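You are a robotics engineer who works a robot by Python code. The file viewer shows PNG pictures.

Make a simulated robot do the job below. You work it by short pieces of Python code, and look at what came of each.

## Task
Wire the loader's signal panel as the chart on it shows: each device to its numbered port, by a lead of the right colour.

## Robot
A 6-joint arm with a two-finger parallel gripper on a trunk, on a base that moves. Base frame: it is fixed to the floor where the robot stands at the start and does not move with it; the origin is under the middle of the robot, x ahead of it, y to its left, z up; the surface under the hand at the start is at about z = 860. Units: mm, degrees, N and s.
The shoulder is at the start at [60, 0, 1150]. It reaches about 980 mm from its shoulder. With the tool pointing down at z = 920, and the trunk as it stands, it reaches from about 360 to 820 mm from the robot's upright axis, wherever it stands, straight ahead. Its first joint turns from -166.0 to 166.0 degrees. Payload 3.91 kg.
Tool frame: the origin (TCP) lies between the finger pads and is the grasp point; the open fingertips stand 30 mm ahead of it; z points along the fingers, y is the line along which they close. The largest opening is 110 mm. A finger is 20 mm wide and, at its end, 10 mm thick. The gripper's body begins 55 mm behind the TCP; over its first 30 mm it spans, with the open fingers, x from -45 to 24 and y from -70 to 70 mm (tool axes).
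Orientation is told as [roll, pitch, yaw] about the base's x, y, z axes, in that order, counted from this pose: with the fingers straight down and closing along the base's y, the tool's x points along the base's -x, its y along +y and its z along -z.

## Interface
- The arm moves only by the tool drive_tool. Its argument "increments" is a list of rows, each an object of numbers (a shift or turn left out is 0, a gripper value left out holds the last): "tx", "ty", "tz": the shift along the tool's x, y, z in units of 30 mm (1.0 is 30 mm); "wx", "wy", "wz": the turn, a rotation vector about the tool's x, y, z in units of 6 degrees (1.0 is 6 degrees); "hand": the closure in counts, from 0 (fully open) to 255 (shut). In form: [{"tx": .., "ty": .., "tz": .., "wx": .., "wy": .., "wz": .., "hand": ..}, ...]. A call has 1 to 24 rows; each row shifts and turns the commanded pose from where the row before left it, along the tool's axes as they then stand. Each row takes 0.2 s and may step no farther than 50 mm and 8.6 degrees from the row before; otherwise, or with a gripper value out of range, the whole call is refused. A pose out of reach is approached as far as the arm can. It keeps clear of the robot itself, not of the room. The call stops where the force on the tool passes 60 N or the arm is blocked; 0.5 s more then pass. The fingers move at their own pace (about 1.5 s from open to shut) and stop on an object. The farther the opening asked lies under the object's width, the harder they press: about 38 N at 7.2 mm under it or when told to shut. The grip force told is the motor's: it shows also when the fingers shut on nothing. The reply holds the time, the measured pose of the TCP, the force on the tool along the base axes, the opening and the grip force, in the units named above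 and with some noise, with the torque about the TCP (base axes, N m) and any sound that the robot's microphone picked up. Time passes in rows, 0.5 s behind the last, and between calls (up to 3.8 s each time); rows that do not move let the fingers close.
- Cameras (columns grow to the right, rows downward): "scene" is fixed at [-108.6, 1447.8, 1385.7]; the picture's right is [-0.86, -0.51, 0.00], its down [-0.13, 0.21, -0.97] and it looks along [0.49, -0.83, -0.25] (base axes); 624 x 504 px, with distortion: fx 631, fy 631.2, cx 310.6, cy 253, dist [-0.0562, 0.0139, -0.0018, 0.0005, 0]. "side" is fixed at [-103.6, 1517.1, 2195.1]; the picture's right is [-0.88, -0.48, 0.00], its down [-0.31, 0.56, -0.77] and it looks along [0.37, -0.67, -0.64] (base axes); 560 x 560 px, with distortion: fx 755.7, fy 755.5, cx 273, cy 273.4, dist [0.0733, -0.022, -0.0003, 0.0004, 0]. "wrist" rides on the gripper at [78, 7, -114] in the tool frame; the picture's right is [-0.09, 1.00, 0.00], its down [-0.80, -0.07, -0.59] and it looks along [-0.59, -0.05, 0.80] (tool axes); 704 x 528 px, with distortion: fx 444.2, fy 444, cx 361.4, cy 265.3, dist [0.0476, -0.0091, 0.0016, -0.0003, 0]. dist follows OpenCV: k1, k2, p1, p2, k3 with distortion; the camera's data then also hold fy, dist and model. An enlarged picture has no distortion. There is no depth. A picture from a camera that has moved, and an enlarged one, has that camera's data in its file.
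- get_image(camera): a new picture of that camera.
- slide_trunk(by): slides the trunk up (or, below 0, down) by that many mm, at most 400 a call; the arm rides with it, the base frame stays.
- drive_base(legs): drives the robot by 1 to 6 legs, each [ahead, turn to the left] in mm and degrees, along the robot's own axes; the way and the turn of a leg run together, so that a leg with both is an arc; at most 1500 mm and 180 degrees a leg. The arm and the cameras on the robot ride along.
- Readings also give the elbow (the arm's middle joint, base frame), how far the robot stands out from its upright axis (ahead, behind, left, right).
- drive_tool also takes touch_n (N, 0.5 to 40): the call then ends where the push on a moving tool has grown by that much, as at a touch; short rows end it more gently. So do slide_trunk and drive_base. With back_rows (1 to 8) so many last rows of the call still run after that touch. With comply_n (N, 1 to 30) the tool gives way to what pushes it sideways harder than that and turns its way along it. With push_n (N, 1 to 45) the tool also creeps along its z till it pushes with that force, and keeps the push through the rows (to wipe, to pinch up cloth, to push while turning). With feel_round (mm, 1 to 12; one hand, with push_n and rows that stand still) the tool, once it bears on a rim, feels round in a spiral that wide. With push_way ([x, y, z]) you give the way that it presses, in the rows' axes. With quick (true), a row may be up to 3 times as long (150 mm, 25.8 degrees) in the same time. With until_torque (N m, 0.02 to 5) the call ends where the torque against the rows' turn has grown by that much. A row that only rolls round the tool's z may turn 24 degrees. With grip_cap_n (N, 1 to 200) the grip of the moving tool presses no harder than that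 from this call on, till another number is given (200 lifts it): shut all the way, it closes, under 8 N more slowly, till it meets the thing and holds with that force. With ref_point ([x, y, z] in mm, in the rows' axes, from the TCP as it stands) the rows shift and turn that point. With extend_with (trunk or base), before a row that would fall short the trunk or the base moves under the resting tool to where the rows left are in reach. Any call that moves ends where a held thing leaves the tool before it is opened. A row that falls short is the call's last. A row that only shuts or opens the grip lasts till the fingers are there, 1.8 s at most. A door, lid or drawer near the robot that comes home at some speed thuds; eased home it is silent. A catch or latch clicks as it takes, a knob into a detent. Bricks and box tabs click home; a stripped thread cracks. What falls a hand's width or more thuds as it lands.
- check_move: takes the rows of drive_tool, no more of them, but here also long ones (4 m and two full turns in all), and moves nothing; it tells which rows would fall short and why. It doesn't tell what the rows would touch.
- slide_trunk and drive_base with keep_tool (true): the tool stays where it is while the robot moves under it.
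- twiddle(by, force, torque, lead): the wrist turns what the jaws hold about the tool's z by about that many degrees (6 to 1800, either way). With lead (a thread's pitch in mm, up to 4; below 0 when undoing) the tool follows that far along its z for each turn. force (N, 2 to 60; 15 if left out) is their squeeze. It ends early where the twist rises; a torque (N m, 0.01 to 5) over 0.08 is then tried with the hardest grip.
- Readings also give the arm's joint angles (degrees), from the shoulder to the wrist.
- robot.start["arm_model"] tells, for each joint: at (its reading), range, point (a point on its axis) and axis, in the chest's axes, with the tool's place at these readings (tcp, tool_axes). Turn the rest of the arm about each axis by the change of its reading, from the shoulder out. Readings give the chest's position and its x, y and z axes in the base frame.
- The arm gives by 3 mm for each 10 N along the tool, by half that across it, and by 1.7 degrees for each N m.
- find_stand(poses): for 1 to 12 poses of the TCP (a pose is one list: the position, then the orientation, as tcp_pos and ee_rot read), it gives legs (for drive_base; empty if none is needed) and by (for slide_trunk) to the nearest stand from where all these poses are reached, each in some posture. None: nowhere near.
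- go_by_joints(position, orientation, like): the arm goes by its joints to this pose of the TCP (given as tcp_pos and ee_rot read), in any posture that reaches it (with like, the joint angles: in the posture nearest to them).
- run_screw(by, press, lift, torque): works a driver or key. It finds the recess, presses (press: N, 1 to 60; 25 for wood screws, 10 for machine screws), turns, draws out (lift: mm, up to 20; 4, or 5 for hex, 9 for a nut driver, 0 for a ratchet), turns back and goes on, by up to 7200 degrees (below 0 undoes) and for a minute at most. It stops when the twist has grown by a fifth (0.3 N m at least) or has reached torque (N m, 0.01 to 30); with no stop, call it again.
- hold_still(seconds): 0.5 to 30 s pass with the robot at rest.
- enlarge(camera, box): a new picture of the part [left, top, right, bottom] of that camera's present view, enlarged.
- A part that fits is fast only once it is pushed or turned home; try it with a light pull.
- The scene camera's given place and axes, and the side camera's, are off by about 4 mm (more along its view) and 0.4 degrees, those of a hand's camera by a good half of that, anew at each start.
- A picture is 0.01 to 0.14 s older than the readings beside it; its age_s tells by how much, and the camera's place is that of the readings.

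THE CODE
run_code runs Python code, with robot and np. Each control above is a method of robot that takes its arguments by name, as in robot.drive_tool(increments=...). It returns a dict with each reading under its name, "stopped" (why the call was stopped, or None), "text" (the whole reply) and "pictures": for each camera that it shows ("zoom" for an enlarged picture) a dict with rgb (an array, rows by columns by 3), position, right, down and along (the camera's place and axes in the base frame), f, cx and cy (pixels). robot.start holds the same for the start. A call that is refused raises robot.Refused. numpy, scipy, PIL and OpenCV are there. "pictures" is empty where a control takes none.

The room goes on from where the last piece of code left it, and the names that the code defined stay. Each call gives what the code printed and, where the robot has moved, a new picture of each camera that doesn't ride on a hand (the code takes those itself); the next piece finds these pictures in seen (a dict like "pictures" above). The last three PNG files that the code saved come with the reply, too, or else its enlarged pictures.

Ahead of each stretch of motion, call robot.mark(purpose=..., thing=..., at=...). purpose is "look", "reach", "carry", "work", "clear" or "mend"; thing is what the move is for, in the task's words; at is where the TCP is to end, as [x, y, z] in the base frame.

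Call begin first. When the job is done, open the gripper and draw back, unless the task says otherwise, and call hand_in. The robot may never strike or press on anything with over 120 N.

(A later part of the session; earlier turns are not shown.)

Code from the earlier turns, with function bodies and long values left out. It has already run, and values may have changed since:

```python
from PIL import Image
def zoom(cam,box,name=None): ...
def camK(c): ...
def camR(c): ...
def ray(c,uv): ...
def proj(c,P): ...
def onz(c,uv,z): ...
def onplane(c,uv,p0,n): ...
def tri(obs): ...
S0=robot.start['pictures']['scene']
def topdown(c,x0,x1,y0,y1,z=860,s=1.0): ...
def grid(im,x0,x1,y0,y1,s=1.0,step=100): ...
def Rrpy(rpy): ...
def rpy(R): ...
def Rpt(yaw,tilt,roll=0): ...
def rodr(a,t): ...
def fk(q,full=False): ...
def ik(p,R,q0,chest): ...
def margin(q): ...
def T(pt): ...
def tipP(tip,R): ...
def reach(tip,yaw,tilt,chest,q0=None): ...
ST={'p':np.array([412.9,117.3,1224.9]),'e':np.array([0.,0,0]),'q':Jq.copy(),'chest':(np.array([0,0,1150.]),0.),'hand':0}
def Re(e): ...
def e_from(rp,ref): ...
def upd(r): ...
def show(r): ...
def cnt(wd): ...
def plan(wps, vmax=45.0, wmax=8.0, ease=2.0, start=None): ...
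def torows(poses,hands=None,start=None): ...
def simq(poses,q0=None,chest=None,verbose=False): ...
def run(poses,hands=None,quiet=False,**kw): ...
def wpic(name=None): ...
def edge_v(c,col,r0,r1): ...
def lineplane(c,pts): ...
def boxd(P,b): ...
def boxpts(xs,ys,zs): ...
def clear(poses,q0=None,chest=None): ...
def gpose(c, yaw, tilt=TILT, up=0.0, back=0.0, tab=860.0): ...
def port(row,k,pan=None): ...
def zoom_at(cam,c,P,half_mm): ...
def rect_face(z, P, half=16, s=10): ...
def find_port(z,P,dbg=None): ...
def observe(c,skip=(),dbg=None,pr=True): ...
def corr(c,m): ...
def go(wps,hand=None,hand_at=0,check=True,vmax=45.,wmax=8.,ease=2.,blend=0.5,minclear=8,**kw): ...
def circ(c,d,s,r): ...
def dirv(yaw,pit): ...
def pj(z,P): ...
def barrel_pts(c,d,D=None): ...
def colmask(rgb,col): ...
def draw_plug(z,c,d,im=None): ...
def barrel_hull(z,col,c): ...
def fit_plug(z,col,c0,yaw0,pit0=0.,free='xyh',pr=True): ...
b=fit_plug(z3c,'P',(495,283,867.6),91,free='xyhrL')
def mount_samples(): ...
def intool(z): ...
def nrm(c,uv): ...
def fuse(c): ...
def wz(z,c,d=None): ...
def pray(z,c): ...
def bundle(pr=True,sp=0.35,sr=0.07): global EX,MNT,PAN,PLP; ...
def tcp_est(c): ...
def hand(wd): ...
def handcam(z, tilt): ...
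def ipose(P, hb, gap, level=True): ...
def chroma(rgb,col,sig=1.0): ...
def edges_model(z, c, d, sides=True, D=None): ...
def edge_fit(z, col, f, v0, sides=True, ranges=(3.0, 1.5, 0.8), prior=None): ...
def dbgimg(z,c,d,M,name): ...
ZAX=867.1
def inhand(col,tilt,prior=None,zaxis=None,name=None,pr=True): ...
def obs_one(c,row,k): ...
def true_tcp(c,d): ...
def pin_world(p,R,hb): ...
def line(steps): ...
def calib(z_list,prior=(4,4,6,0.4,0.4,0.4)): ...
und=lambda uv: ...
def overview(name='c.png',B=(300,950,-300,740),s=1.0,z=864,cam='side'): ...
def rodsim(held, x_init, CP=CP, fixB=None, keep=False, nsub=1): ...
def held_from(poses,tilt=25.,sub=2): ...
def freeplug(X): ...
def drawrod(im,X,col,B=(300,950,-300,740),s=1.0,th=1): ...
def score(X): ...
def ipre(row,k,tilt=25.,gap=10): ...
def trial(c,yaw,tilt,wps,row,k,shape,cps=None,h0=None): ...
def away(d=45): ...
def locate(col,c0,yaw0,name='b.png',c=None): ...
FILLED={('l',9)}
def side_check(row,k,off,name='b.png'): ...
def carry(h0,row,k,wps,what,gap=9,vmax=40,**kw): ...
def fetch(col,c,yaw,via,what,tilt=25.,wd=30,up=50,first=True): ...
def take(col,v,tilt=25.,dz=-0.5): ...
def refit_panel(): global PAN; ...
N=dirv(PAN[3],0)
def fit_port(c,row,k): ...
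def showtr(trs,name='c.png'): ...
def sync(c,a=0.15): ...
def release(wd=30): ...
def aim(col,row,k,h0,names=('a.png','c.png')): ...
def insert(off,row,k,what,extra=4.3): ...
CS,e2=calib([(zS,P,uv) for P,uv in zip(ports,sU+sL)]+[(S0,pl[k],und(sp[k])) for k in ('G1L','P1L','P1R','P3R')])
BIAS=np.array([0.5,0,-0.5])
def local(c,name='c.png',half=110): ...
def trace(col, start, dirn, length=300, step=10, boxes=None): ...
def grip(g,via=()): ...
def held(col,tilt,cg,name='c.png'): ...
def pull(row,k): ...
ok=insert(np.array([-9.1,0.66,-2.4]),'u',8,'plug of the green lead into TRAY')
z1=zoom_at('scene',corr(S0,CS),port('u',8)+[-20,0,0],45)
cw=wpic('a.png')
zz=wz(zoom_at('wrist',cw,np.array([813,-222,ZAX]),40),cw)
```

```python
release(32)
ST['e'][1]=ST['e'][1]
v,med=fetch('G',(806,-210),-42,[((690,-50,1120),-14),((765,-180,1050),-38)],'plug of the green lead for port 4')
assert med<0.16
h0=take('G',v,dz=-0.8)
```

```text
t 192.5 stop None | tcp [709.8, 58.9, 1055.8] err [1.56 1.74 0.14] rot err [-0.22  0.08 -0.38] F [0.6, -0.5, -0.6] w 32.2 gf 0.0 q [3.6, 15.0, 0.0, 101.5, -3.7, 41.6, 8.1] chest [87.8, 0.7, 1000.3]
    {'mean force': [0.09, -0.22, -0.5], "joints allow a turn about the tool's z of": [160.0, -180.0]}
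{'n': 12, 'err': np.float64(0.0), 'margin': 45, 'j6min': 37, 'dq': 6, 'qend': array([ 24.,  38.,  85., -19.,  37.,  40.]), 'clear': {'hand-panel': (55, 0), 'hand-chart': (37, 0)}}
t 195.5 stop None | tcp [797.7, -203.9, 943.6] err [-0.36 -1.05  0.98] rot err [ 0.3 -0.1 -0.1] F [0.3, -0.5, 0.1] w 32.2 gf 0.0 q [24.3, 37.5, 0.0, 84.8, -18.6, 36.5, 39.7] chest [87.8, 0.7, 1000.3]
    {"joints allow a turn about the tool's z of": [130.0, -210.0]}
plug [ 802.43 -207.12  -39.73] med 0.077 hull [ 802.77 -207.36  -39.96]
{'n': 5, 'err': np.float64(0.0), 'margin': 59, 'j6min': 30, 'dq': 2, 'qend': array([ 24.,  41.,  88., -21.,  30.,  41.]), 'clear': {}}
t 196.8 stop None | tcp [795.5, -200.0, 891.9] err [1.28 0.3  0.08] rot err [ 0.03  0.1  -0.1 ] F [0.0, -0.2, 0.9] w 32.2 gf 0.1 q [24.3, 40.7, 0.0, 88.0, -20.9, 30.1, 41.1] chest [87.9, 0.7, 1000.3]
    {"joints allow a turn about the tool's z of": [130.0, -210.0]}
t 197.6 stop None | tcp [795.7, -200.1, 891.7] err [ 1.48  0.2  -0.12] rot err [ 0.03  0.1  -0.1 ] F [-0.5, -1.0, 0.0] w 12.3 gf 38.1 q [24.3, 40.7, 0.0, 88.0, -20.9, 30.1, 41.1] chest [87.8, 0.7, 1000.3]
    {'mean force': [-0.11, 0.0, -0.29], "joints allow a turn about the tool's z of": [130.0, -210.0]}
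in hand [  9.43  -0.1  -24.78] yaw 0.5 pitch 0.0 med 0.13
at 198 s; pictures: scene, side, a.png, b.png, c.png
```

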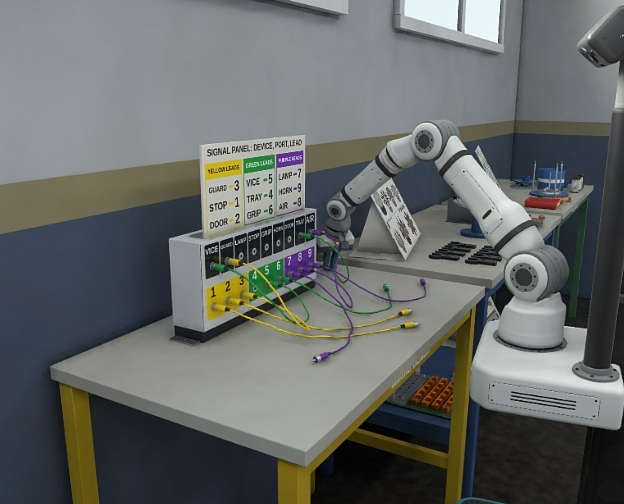

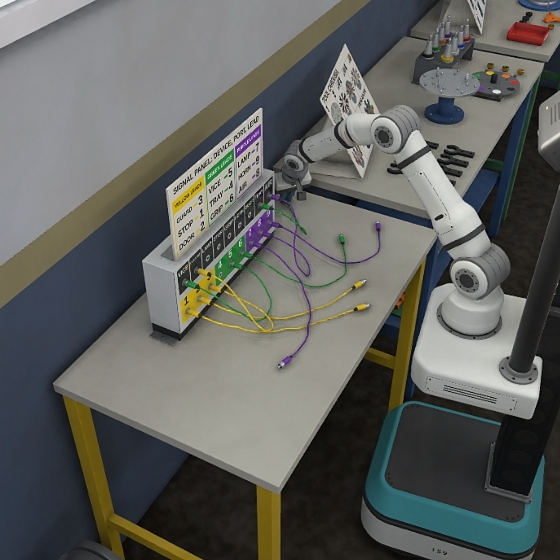

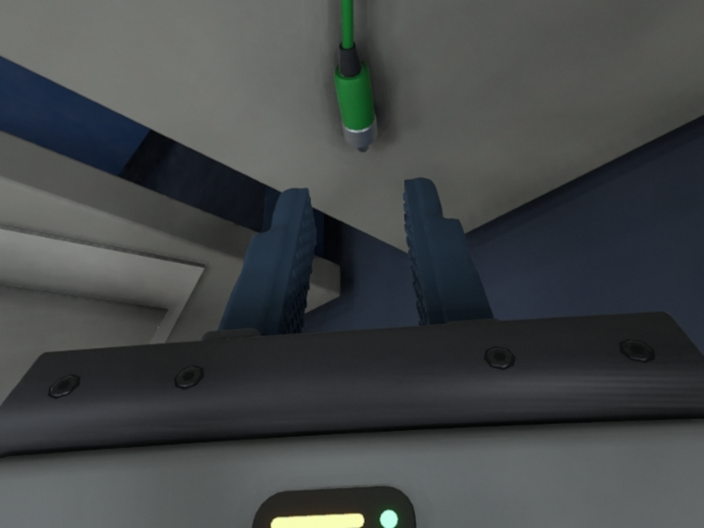

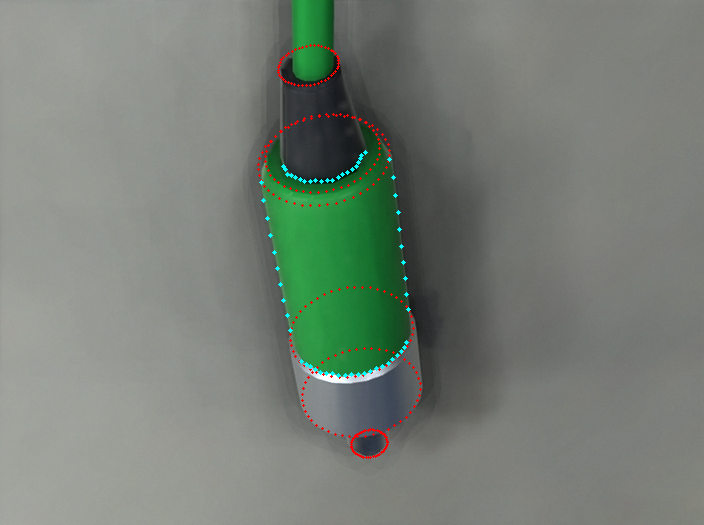

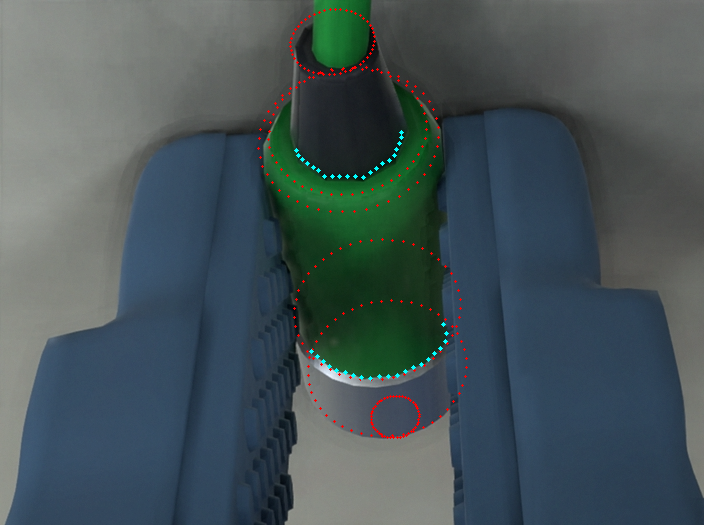

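```python
r=carry(h0,'l',4,[((775,-195,1000),-38),((680,-110,1140),-18),((640,80,1170),0),((650,250,1080),3)],'plug of the green lead into port 4',gap=10,vmax=42)
off,d=aim('G','l',4,h0);side_check('l',4,off+BIAS)
```

```text
{'n': 23, 'err': np.float64(0.0), 'margin': 42, 'j6min': 31, 'dq': 6, 'qend': array([-20.,  26., 102., -23.,  32.,  46.]), 'clear': {'hand-panel': (33, 22)}}
t 202.6 stop None | tcp [694.8, 265.5, 959.8] err [ 2.8   0.22 -0.63] rot err [-0.25  0.3   0.1 ] F [-0.7, 0.3, 0.0] w 12.3 gf 38.0 q [-19.6, 26.1, 0.0, 101.7, -23.0, 31.8, 46.4] chest [87.8, 0.7, 1000.3]
    {"joints allow a turn about the tool's z of": [120.0, -220.0]}
in hand [  9.47  -0.05 -24.73] yaw -0.3 pitch 0.8 med 0.05
ports seen [(4, [0.5, -0.2], 0.83)]
pin - port [-6.95 -0.26  0.77] axis yaw -0.5 pitch 0.5 err [2.33 0.31 0.51]
at 203 s; pictures: scene, side, a.png, c.png, b.png
```

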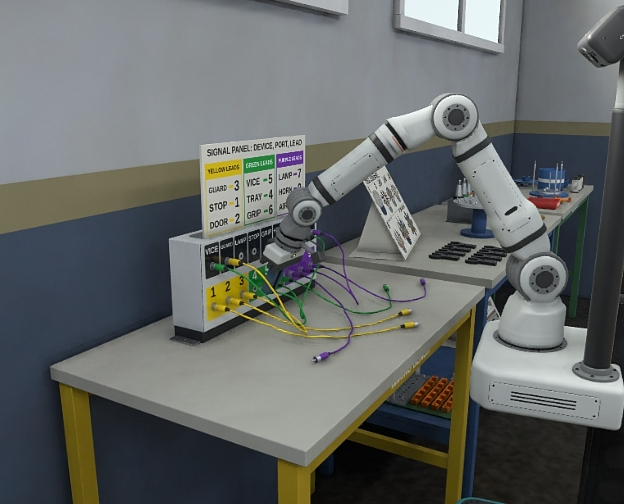

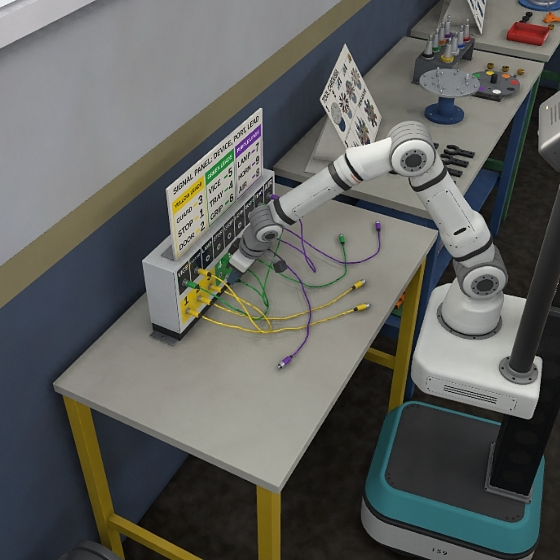

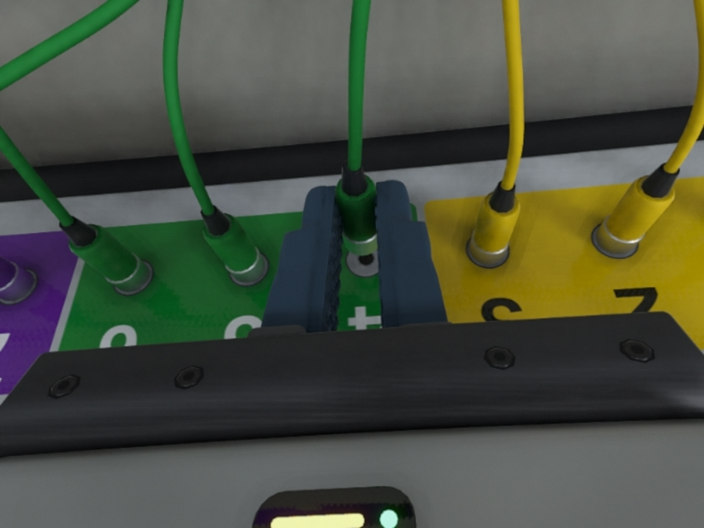

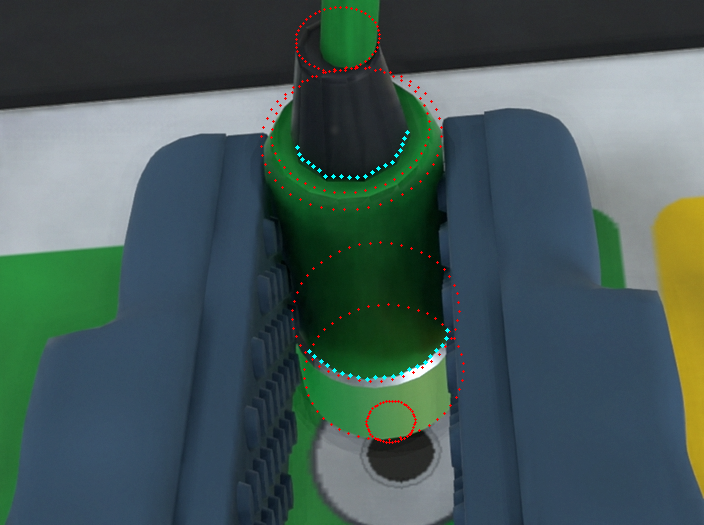

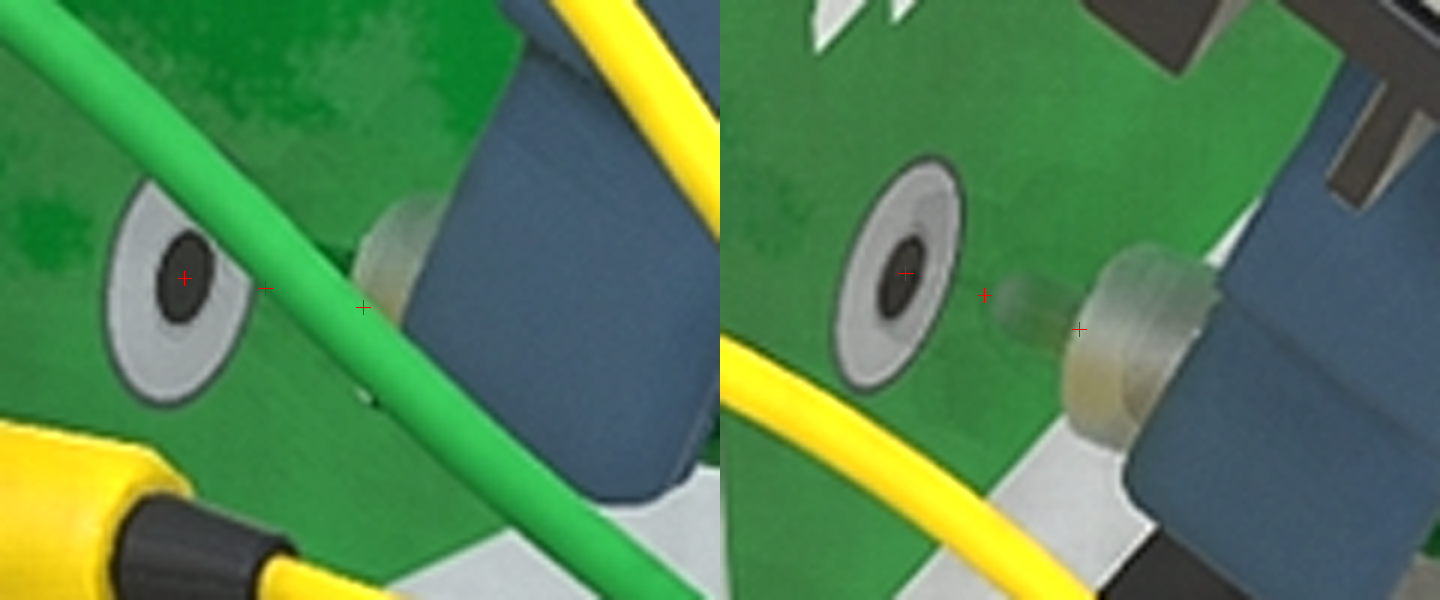

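```python
ok=insert(np.array([-7.4,-0.26,1.0]),'l',4,'plug of the green lead into port 4',extra=5.0);print(ok)
base=overview('b.png',z=866)
zoom('scene',[200,220,440,380],'a.png');zoom('side',[170,190,400,390],'c.png');
```

```text
t 204.8 stop None | tcp [712.6, 265.8, 961.1] err [-3.53 -0.02  1.52] rot err [-0.2  -0.46 -0.12] F [-10.7, -0.9, -0.8] w 12.3 gf 37.7 q [-18.6, 28.4, 0.0, 97.8, -20.7, 33.6, 43.3] chest [88.1, 0.9, 1001.7]
    {'mean force': [-10.55, -1.21, -1.77], "joints allow a turn about the tool's z of": [130.0, -210.0], 'heard': 'snap'}
travel 17.7 of 17.4 heard snap
t 205.7 stop None | tcp [712.2, 265.8, 960.7] err [2.31 0.01 1.12] rot err [-0.3   0.24 -0.02] F [6.7, -1.6, -3.4] w 12.3 gf 37.7 q [-18.9, 28.0, 0.0, 98.7, -22.2, 32.7, 44.9] chest [89.1, 0.3, 1001.6]
    {'mean force': [5.51, -2.28, -3.63], "joints allow a turn about the tool's z of": [130.0, -210.0]}
pull 5.5 N, gave 0.4 mm
True
at 206 s; pictures: scene, side, b.png, a.png, c.png
```

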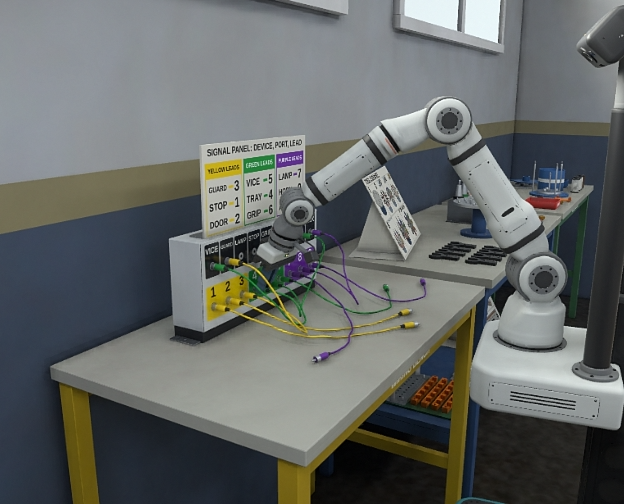

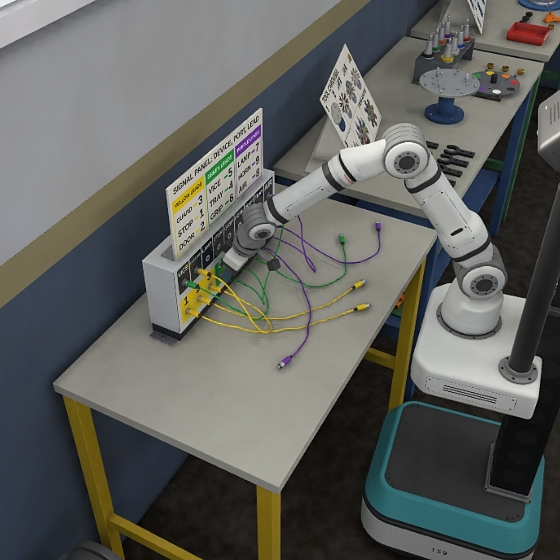

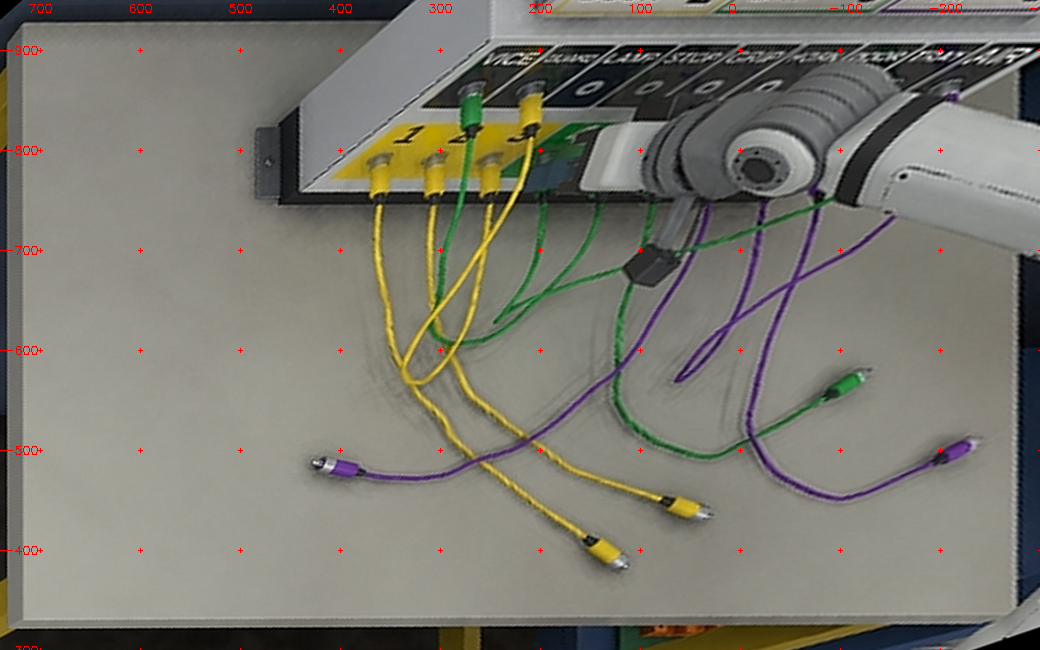

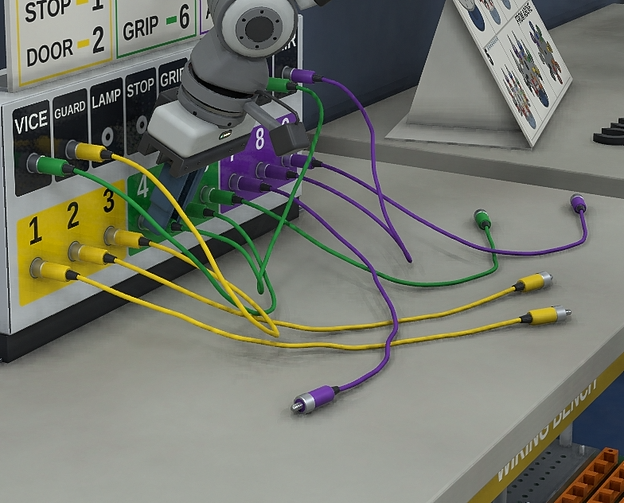

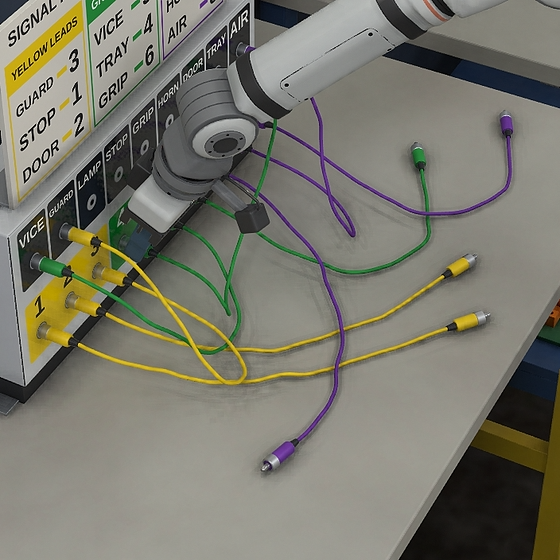

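```python
def insert(off,row,k,what,extra=5.2):
    gap=-off@N;er=ST['err'];lat=-(off+gap*N)+0.55*(er-(er@N)*N);tot=gap+10+extra+0.5*(er@N)
    robot.mark(purpose='work',thing=what,at=list(map(float,ST['p']+lat+(gap+10)*N)))
    x0=(ST['p']+er)@N
    a=min(3.,gap/2.5);rest=tot-2*a;n=int(np.ceil(rest/3.2))
    r=run(line([a*N+0.65*lat,a*N+0.35*lat]+[rest/n*N]*n+[(0,0,0)]*2),touch_n=18)
    trav=np.array(r['tcp_pos'])@N-x0;print('travel %.1f of %.1f'%(trav,gap+10),'heard',r.get('heard'))
    if not((not r['stopped']) and 'snap' in str(r.get('heard')) and abs(trav-gap-10)<2.5):return False
    r=ST['r'];Fx=-np.array(r['mean force'])@N;back=Fx*0.38+1.7;x1=np.array(r['tcp_pos'])@N
    r=run(line([-0.55*back*N,-0.45*back*N,(0,0,0),(0,0,0)]));Fp=np.array(r['mean force'])@N
    print('pull %.1f N, gave %.1f mm'%(Fp,x1-np.array(r['tcp_pos'])@N));FILLED.add((row,k))
    return x1-np.array(r['tcp_pos'])@N<2.0 and not r.get('heard')
release(30)
v,med=fetch('P',(483,394),80,[((660,275,1080),5),((520,365,1060),62)],'plug of the purple lead for LAMP')
assert med<0.16
h0=take('P',v,dz=-0.4)
r=carry(h0,'u',3,[((484,383,975),76),((555,345,1095),35),((645,321,1090),4)],'plug of the purple lead into LAMP',gap=10)
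off,d=aim('P','u',3,h0);side_check('u',3,off+BIAS)
```

```text
t 207.6 stop None | tcp [712.3, 265.4, 960.2] err [ 2.41 -0.39  0.62] rot err [-0.1   0.24  0.08] F [-0.2, -0.8, -0.5] w 30.4 gf 0.1 q [-18.7, 28.1, 0.0, 98.6, -21.7, 32.5, 44.3] chest [88.9, 0.7, 1001.2]
    {'mean force': [0.29, 0.0, -0.08], "joints allow a turn about the tool's z of": [130.0, -210.0]}
{'n': 16, 'err': np.float64(0.0), 'margin': 26, 'j6min': 27, 'dq': 11, 'qend': array([-33.,  17., 121.,  35.,  27., -67.]), 'clear': {'hand-panel': (20, 0), 'hand-chart': (55, 1)}}
t 211.1 stop None | tcp [483.2, 383.9, 943.4] err [2.05 0.42 0.78] rot err [ 0.3  0.1 -0.1] F [-0.4, 0.0, -0.8] w 30.4 gf 0.1 q [-32.6, 16.5, 0.0, 120.6, 35.0, 27.0, -67.5] chest [88.9, 0.8, 1001.2]
    {"joints allow a turn about the tool's z of": [240.0, -100.0]}
plug [480.77 398.41  77.35] med 0.048 hull [480.94 399.11  78.67]
{'n': 5, 'err': np.float64(0.0), 'margin': 24, 'j6min': 20, 'dq': 3, 'qend': array([-34.,  22., 123.,  45.,  20., -75.]), 'clear': {}}
t 212.4 stop None | tcp [479.3, 389.8, 893.1] err [0.87 1.81 0.88] rot err [ 0.15  0.1  -0.3 ] F [0.4, 0.3, 1.1] w 30.4 gf 0.1 q [-33.9, 21.8, 0.0, 122.7, 44.8, 19.6, -74.8] chest [88.8, 0.6, 1001.2]
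    {"joints allow a turn about the tool's z of": [240.0, -100.0]}
t 213.2 stop None | tcp [479.6, 390.1, 893.0] err [1.17 2.11 0.78] rot err [ 0.15  0.1  -0.3 ] F [-0.8, 0.3, -0.1] w 12.3 gf 37.9 q [-33.9, 21.9, 0.0, 122.7, 44.8, 19.7, -74.8] chest [88.8, 0.7, 1001.2]
    {'mean force': [0.11, -0.24, 0.26], "joints allow a turn about the tool's z of": [240.0, -100.0]}
in hand [  9.46  -0.08 -26.08] yaw -0.1 pitch 0.0 med 0.11
{'n': 16, 'err': np.float64(0.0), 'margin': 24, 'j6min': 21, 'dq': 12, 'qend': array([-25.,  24.,  90., -19.,  47.,  44.]), 'clear': {'hand-panel': (53, 15), 'hand-chart': (53, 15)}}
t 216.8 stop None | tcp [692.3, 317.9, 1054.4] err [0.56 0.26 0.66] rot err [ 0.05 -0.2   0.  ] F [-0.7, 0.0, 0.3] w 12.1 gf 37.7 q [-24.3, 24.0, 0.0, 89.3, -18.3, 47.1, 43.5] chest [88.8, 0.7, 1001.2]
    {"joints allow a turn about the tool's z of": [120.0, -210.0]}
in hand [  9.41   0.01 -26.14] yaw 0.4 pitch 1.2 med 0.07
ports seen [(3, [-0.4, 0.5], 0.93), (4, [-0.2, 0.5], 0.96), (5, [-0.1, 0.5], 0.96)]
pin - port [-9.68  0.26  0.33] axis yaw 0.3 pitch 0.4 err [ 0.36 -0.1   0.08]
at 217 s; pictures: scene, side, a.png, c.png, b.png
```

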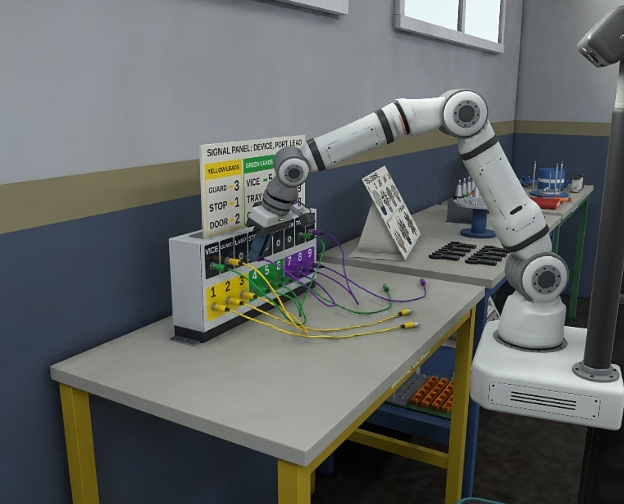

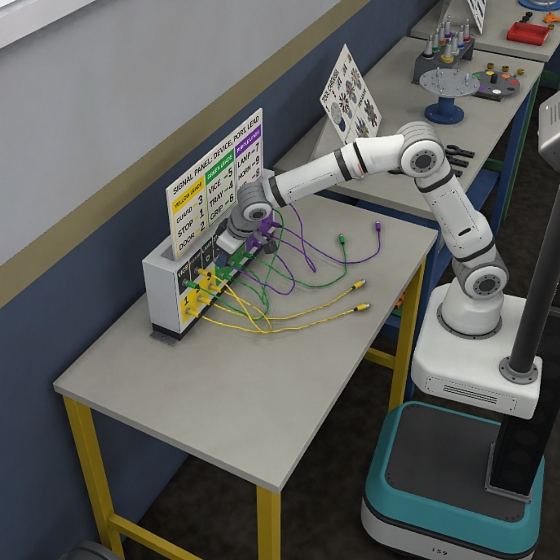

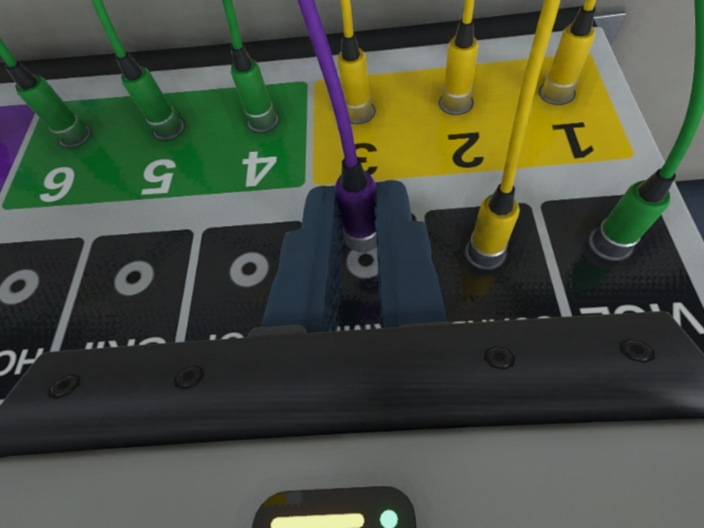

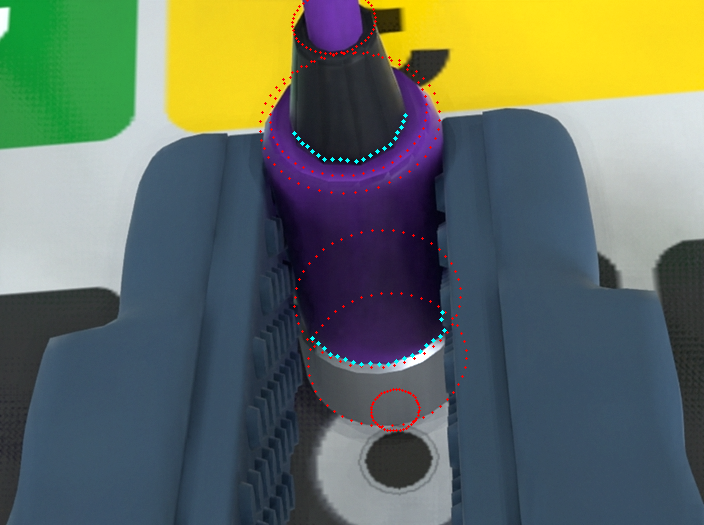

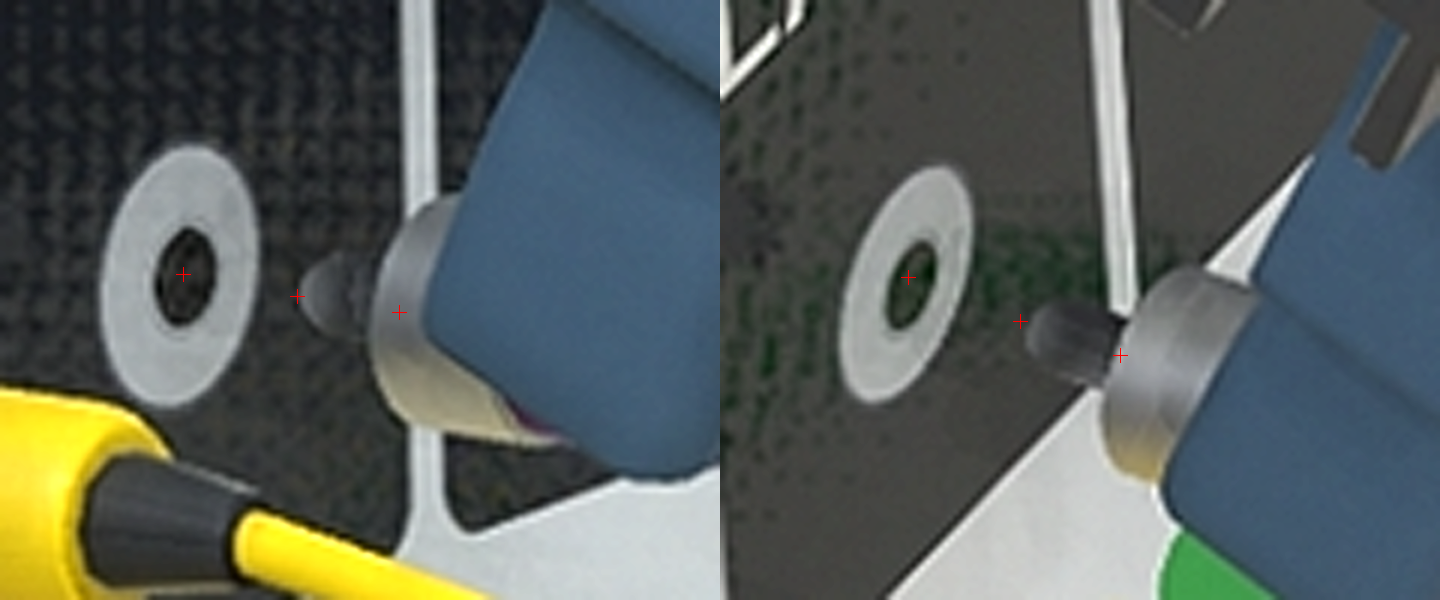

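```python
ok=insert(np.array([-9.5,0.26,0.35]),'u',3,'plug of the purple lead into LAMP');print(ok)
base=overview('b.png',z=866);local((430,100),half=100)
for c,ys in (((401,135),(-127,-118,-110)),((443,55),(-105,-95))):
    for y in ys:print(c,y,reach((c[0],c[1],867),y,25,ST['chest']),reach((c[0],c[1],917),y,25,ST['chest'])[0])
zoom('scene',[200,220,440,380],'a.png');
```

```text
t 219.0 stop None | tcp [712.6, 317.3, 1051.8] err [-4.13 -0.14 -1.77] rot err [-0.06 -0.46  0.  ] F [-9.9, 1.4, -2.8] w 12.1 gf 38.1 q [-23.1, 26.6, 0.0, 85.3, -17.1, 48.4, 41.5] chest [87.0, 0.3, 1001.0]
    {'mean force': [-9.5, 0.32, -2.7], "joints allow a turn about the tool's z of": [130.0, -210.0], 'heard': 'snap'}
travel 20.4 of 19.5 heard snap
t 219.9 stop None | tcp [712.2, 317.2, 1051.4] err [ 0.77 -0.22 -2.17] rot err [-0.06  0.34  0.1 ] F [3.9, 2.0, -1.2] w 12.1 gf 38.3 q [-23.3, 26.0, 0.0, 86.3, -18.1, 47.3, 42.4] chest [89.2, 0.6, 1001.3]
    {'mean force': [3.48, 1.4, -2.14], "joints allow a turn about the tool's z of": [130.0, -210.0]}
pull 3.5 N, gave 0.4 mm
True
(401, 135) -127 (array([-23.85,  16.08, 132.32, -10.  ,  55.7 , 167.57]), np.float64(0.0), 4) [-23.85   9.93 130.03  -9.18  64.02 165.95]
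(401, 135) -118 (array([-26.07,  15.46, 133.34, -13.43,  54.59, 163.45]), np.float64(0.0), 9) [-26.07   9.21 131.03 -12.27  62.94 161.23]
(401, 135) -110 (array([-27.97,  14.76, 134.48, -16.53,  53.35, 159.83]), np.float64(0.0), 12) [-27.97   8.4  132.14 -15.03  61.73 157.04]
(443, 55) -105 (array([-14.41,  13.71, 136.17, -25.75,  49.36, 148.94]), np.float64(0.0), 11) [-14.41   7.18 133.78 -23.02  57.49 144.36]
(443, 55) -95 (array([-16.05,  12.25, 138.49, -30.08,  46.67, 144.55]), np.float64(0.0), 9) [-16.05   5.47 136.03 -26.5   54.81 138.91]
at 220 s; pictures: scene, side, b.png, c.png, a.png
```

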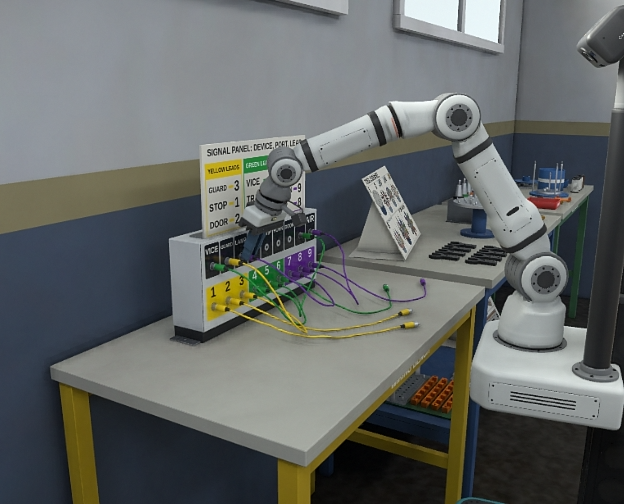

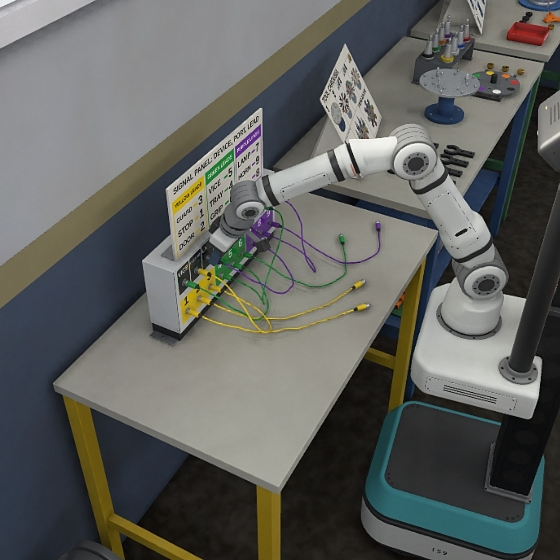

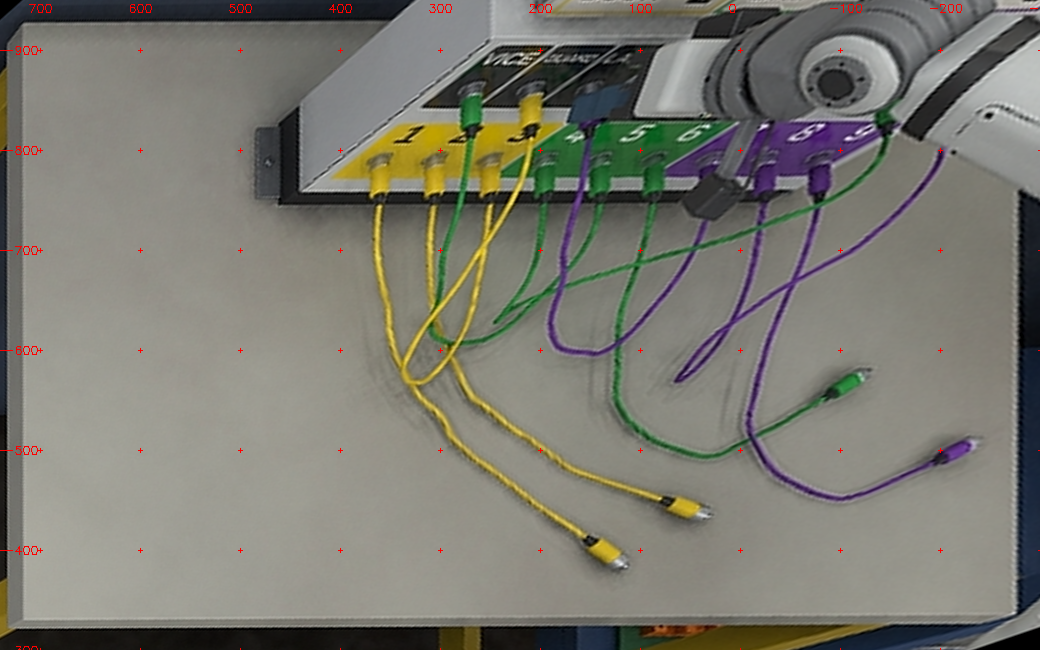

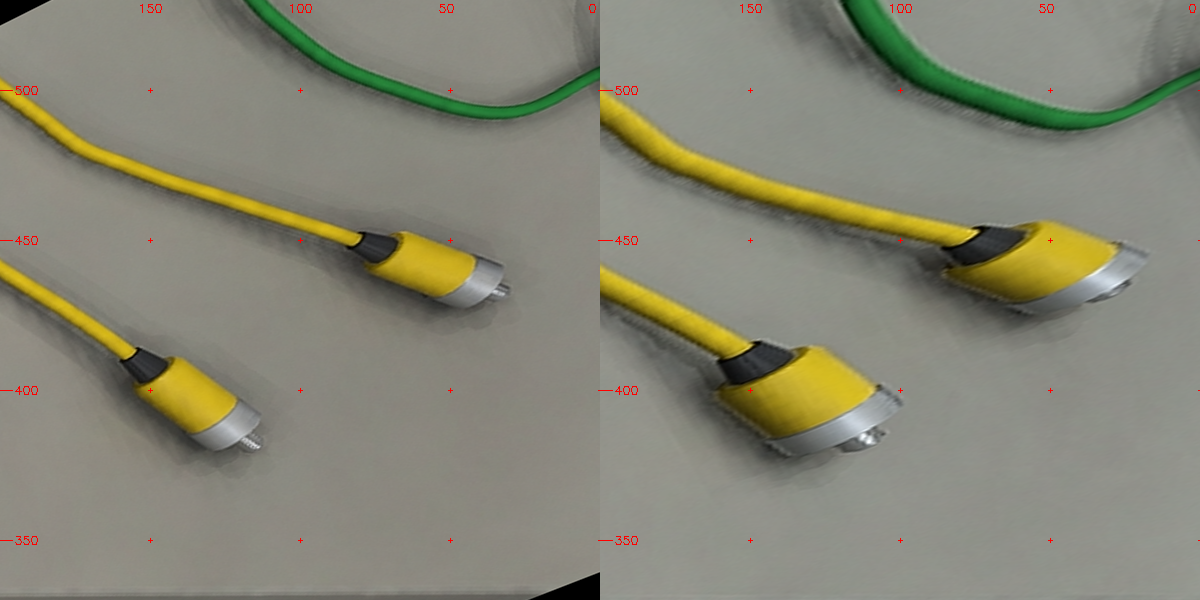

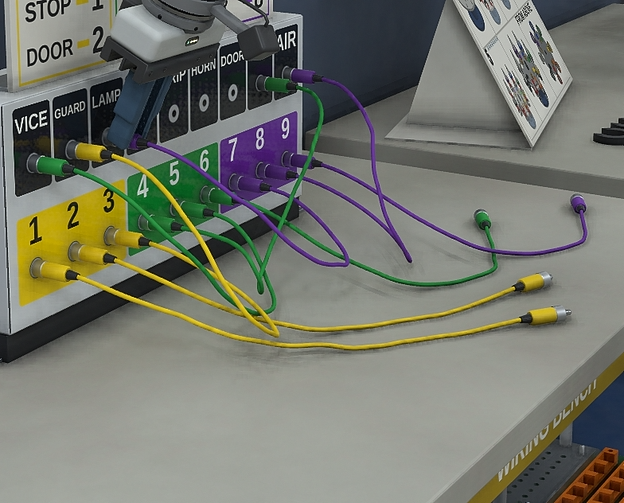

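```python
release(32)
v,med=fetch('Y',(398,139),-118,[((600,270,1110),-30),((450,170,1040),-100)],'plug of the yellow lead for STOP')
assert med<0.16
h0=take('Y',np.array([v[0],v[1],max(v[2],-119.)]),dz=-0.4)
r=carry(h0,'u',4,[((430,172,975),-108),((530,220,1095),-52),((640,260,1092),-6)],'plug of the yellow lead into STOP',gap=10)
off,d=aim('Y','u',4,h0);side_check('u',4,off+BIAS)
```

```text
t 221.7 stop None | tcp [712.7, 316.1, 1053.5] err [ 1.27 -1.32 -0.07] rot err [0.04 0.24 0.  ] F [-0.7, -0.4, -0.3] w 32.4 gf 0.0 q [-23.3, 26.0, 0.0, 86.2, -17.9, 47.4, 42.2] chest [88.1, 1.7, 1001.1]
    {'mean force': [0.04, 0.25, -0.18], "joints allow a turn about the tool's z of": [130.0, -210.0]}
{'n': 19, 'err': np.float64(0.0), 'margin': 10, 'j6min': 49, 'dq': 10, 'qend': array([-27.,   9., 131., -12.,  63., 162.]), 'clear': {'hand-panel': (54, 0), 'hand-chart': (36, 0)}}
t 225.9 stop None | tcp [403.4, 148.7, 942.5] err [ 0.39  0.27 -0.12] rot err [-0.1  0.2  0.1] F [-0.2, 0.2, -0.1] w 32.4 gf 0.2 q [-26.7, 9.4, 0.0, 131.1, -12.1, 63.0, 161.9] chest [88.0, 1.6, 1001.1]
    {"joints allow a turn about the tool's z of": [10.0, -330.0]}
plug [ 398.97  137.32 -126.14] med 0.094 hull [ 398.56  136.74 -125.97]
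{'n': 5, 'err': np.float64(0.0), 'margin': 8, 'j6min': 54, 'dq': 3, 'qend': array([-26.,  16., 134., -13.,  54., 164.]), 'clear': {}}
t 227.4 stop None | tcp [404.0, 146.9, 892.4] err [-0.15  0.24  0.18] rot err [-0.1 -0.2  0.3] F [0.1, 0.1, 1.0] w 32.4 gf 0.0 q [-26.2, 15.5, 0.0, 133.7, -13.1, 54.1, 164.5] chest [88.0, 1.7, 1001.1]
    {"joints allow a turn about the tool's z of": [0.0, -330.0]}
t 228.2 stop None | tcp [402.5, 147.1, 893.1] err [-1.65  0.44  0.88] rot err [-0.1 -0.2  0.3] F [0.6, 0.2, 1.5] w 12.4 gf 37.5 q [-26.2, 15.4, 0.0, 133.6, -13.1, 54.2, 164.5] chest [88.1, 1.7, 1001.1]
    {'mean force': [-0.08, -0.19, 0.09], "joints allow a turn about the tool's z of": [0.0, -330.0]}
in hand [ 11.57  -0.27 -25.65] yaw 0.9 pitch 0.0 med 0.14
{'n': 19, 'err': np.float64(0.0), 'margin': 9, 'j6min': 43, 'dq': 11, 'qend': array([-20.,  20.,  96., -17.,  44.,  39.]), 'clear': {'hand-panel': (54, 18), 'hand-chart': (54, 18)}}
t 232.4 stop None | tcp [691.8, 264.5, 1052.7] err [ 1.94 -0.77 -0.61] rot err [-0.25  0.    0.2 ] F [0.0, 0.4, -0.4] w 12.3 gf 37.9 q [-19.7, 20.0, 0.0, 95.4, -17.1, 43.6, 39.3] chest [88.0, 1.7, 1001.1]
    {"joints allow a turn about the tool's z of": [130.0, -210.0]}
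in hand [ 11.43  -0.16 -25.84] yaw -0.6 pitch 1.8 med 0.06
ports seen [(4, [-0.8, 0.2], 0.93), (5, [-0.6, 0.3], 0.96), (6, [-0.3, 0.3], 0.96)]
pin - port [-9.43 -0.37  0.06] axis yaw -0.5 pitch 1.2 err [ 0.31  0.43 -0.32]
at 232 s; pictures: scene, side, a.png, c.png, b.png
```

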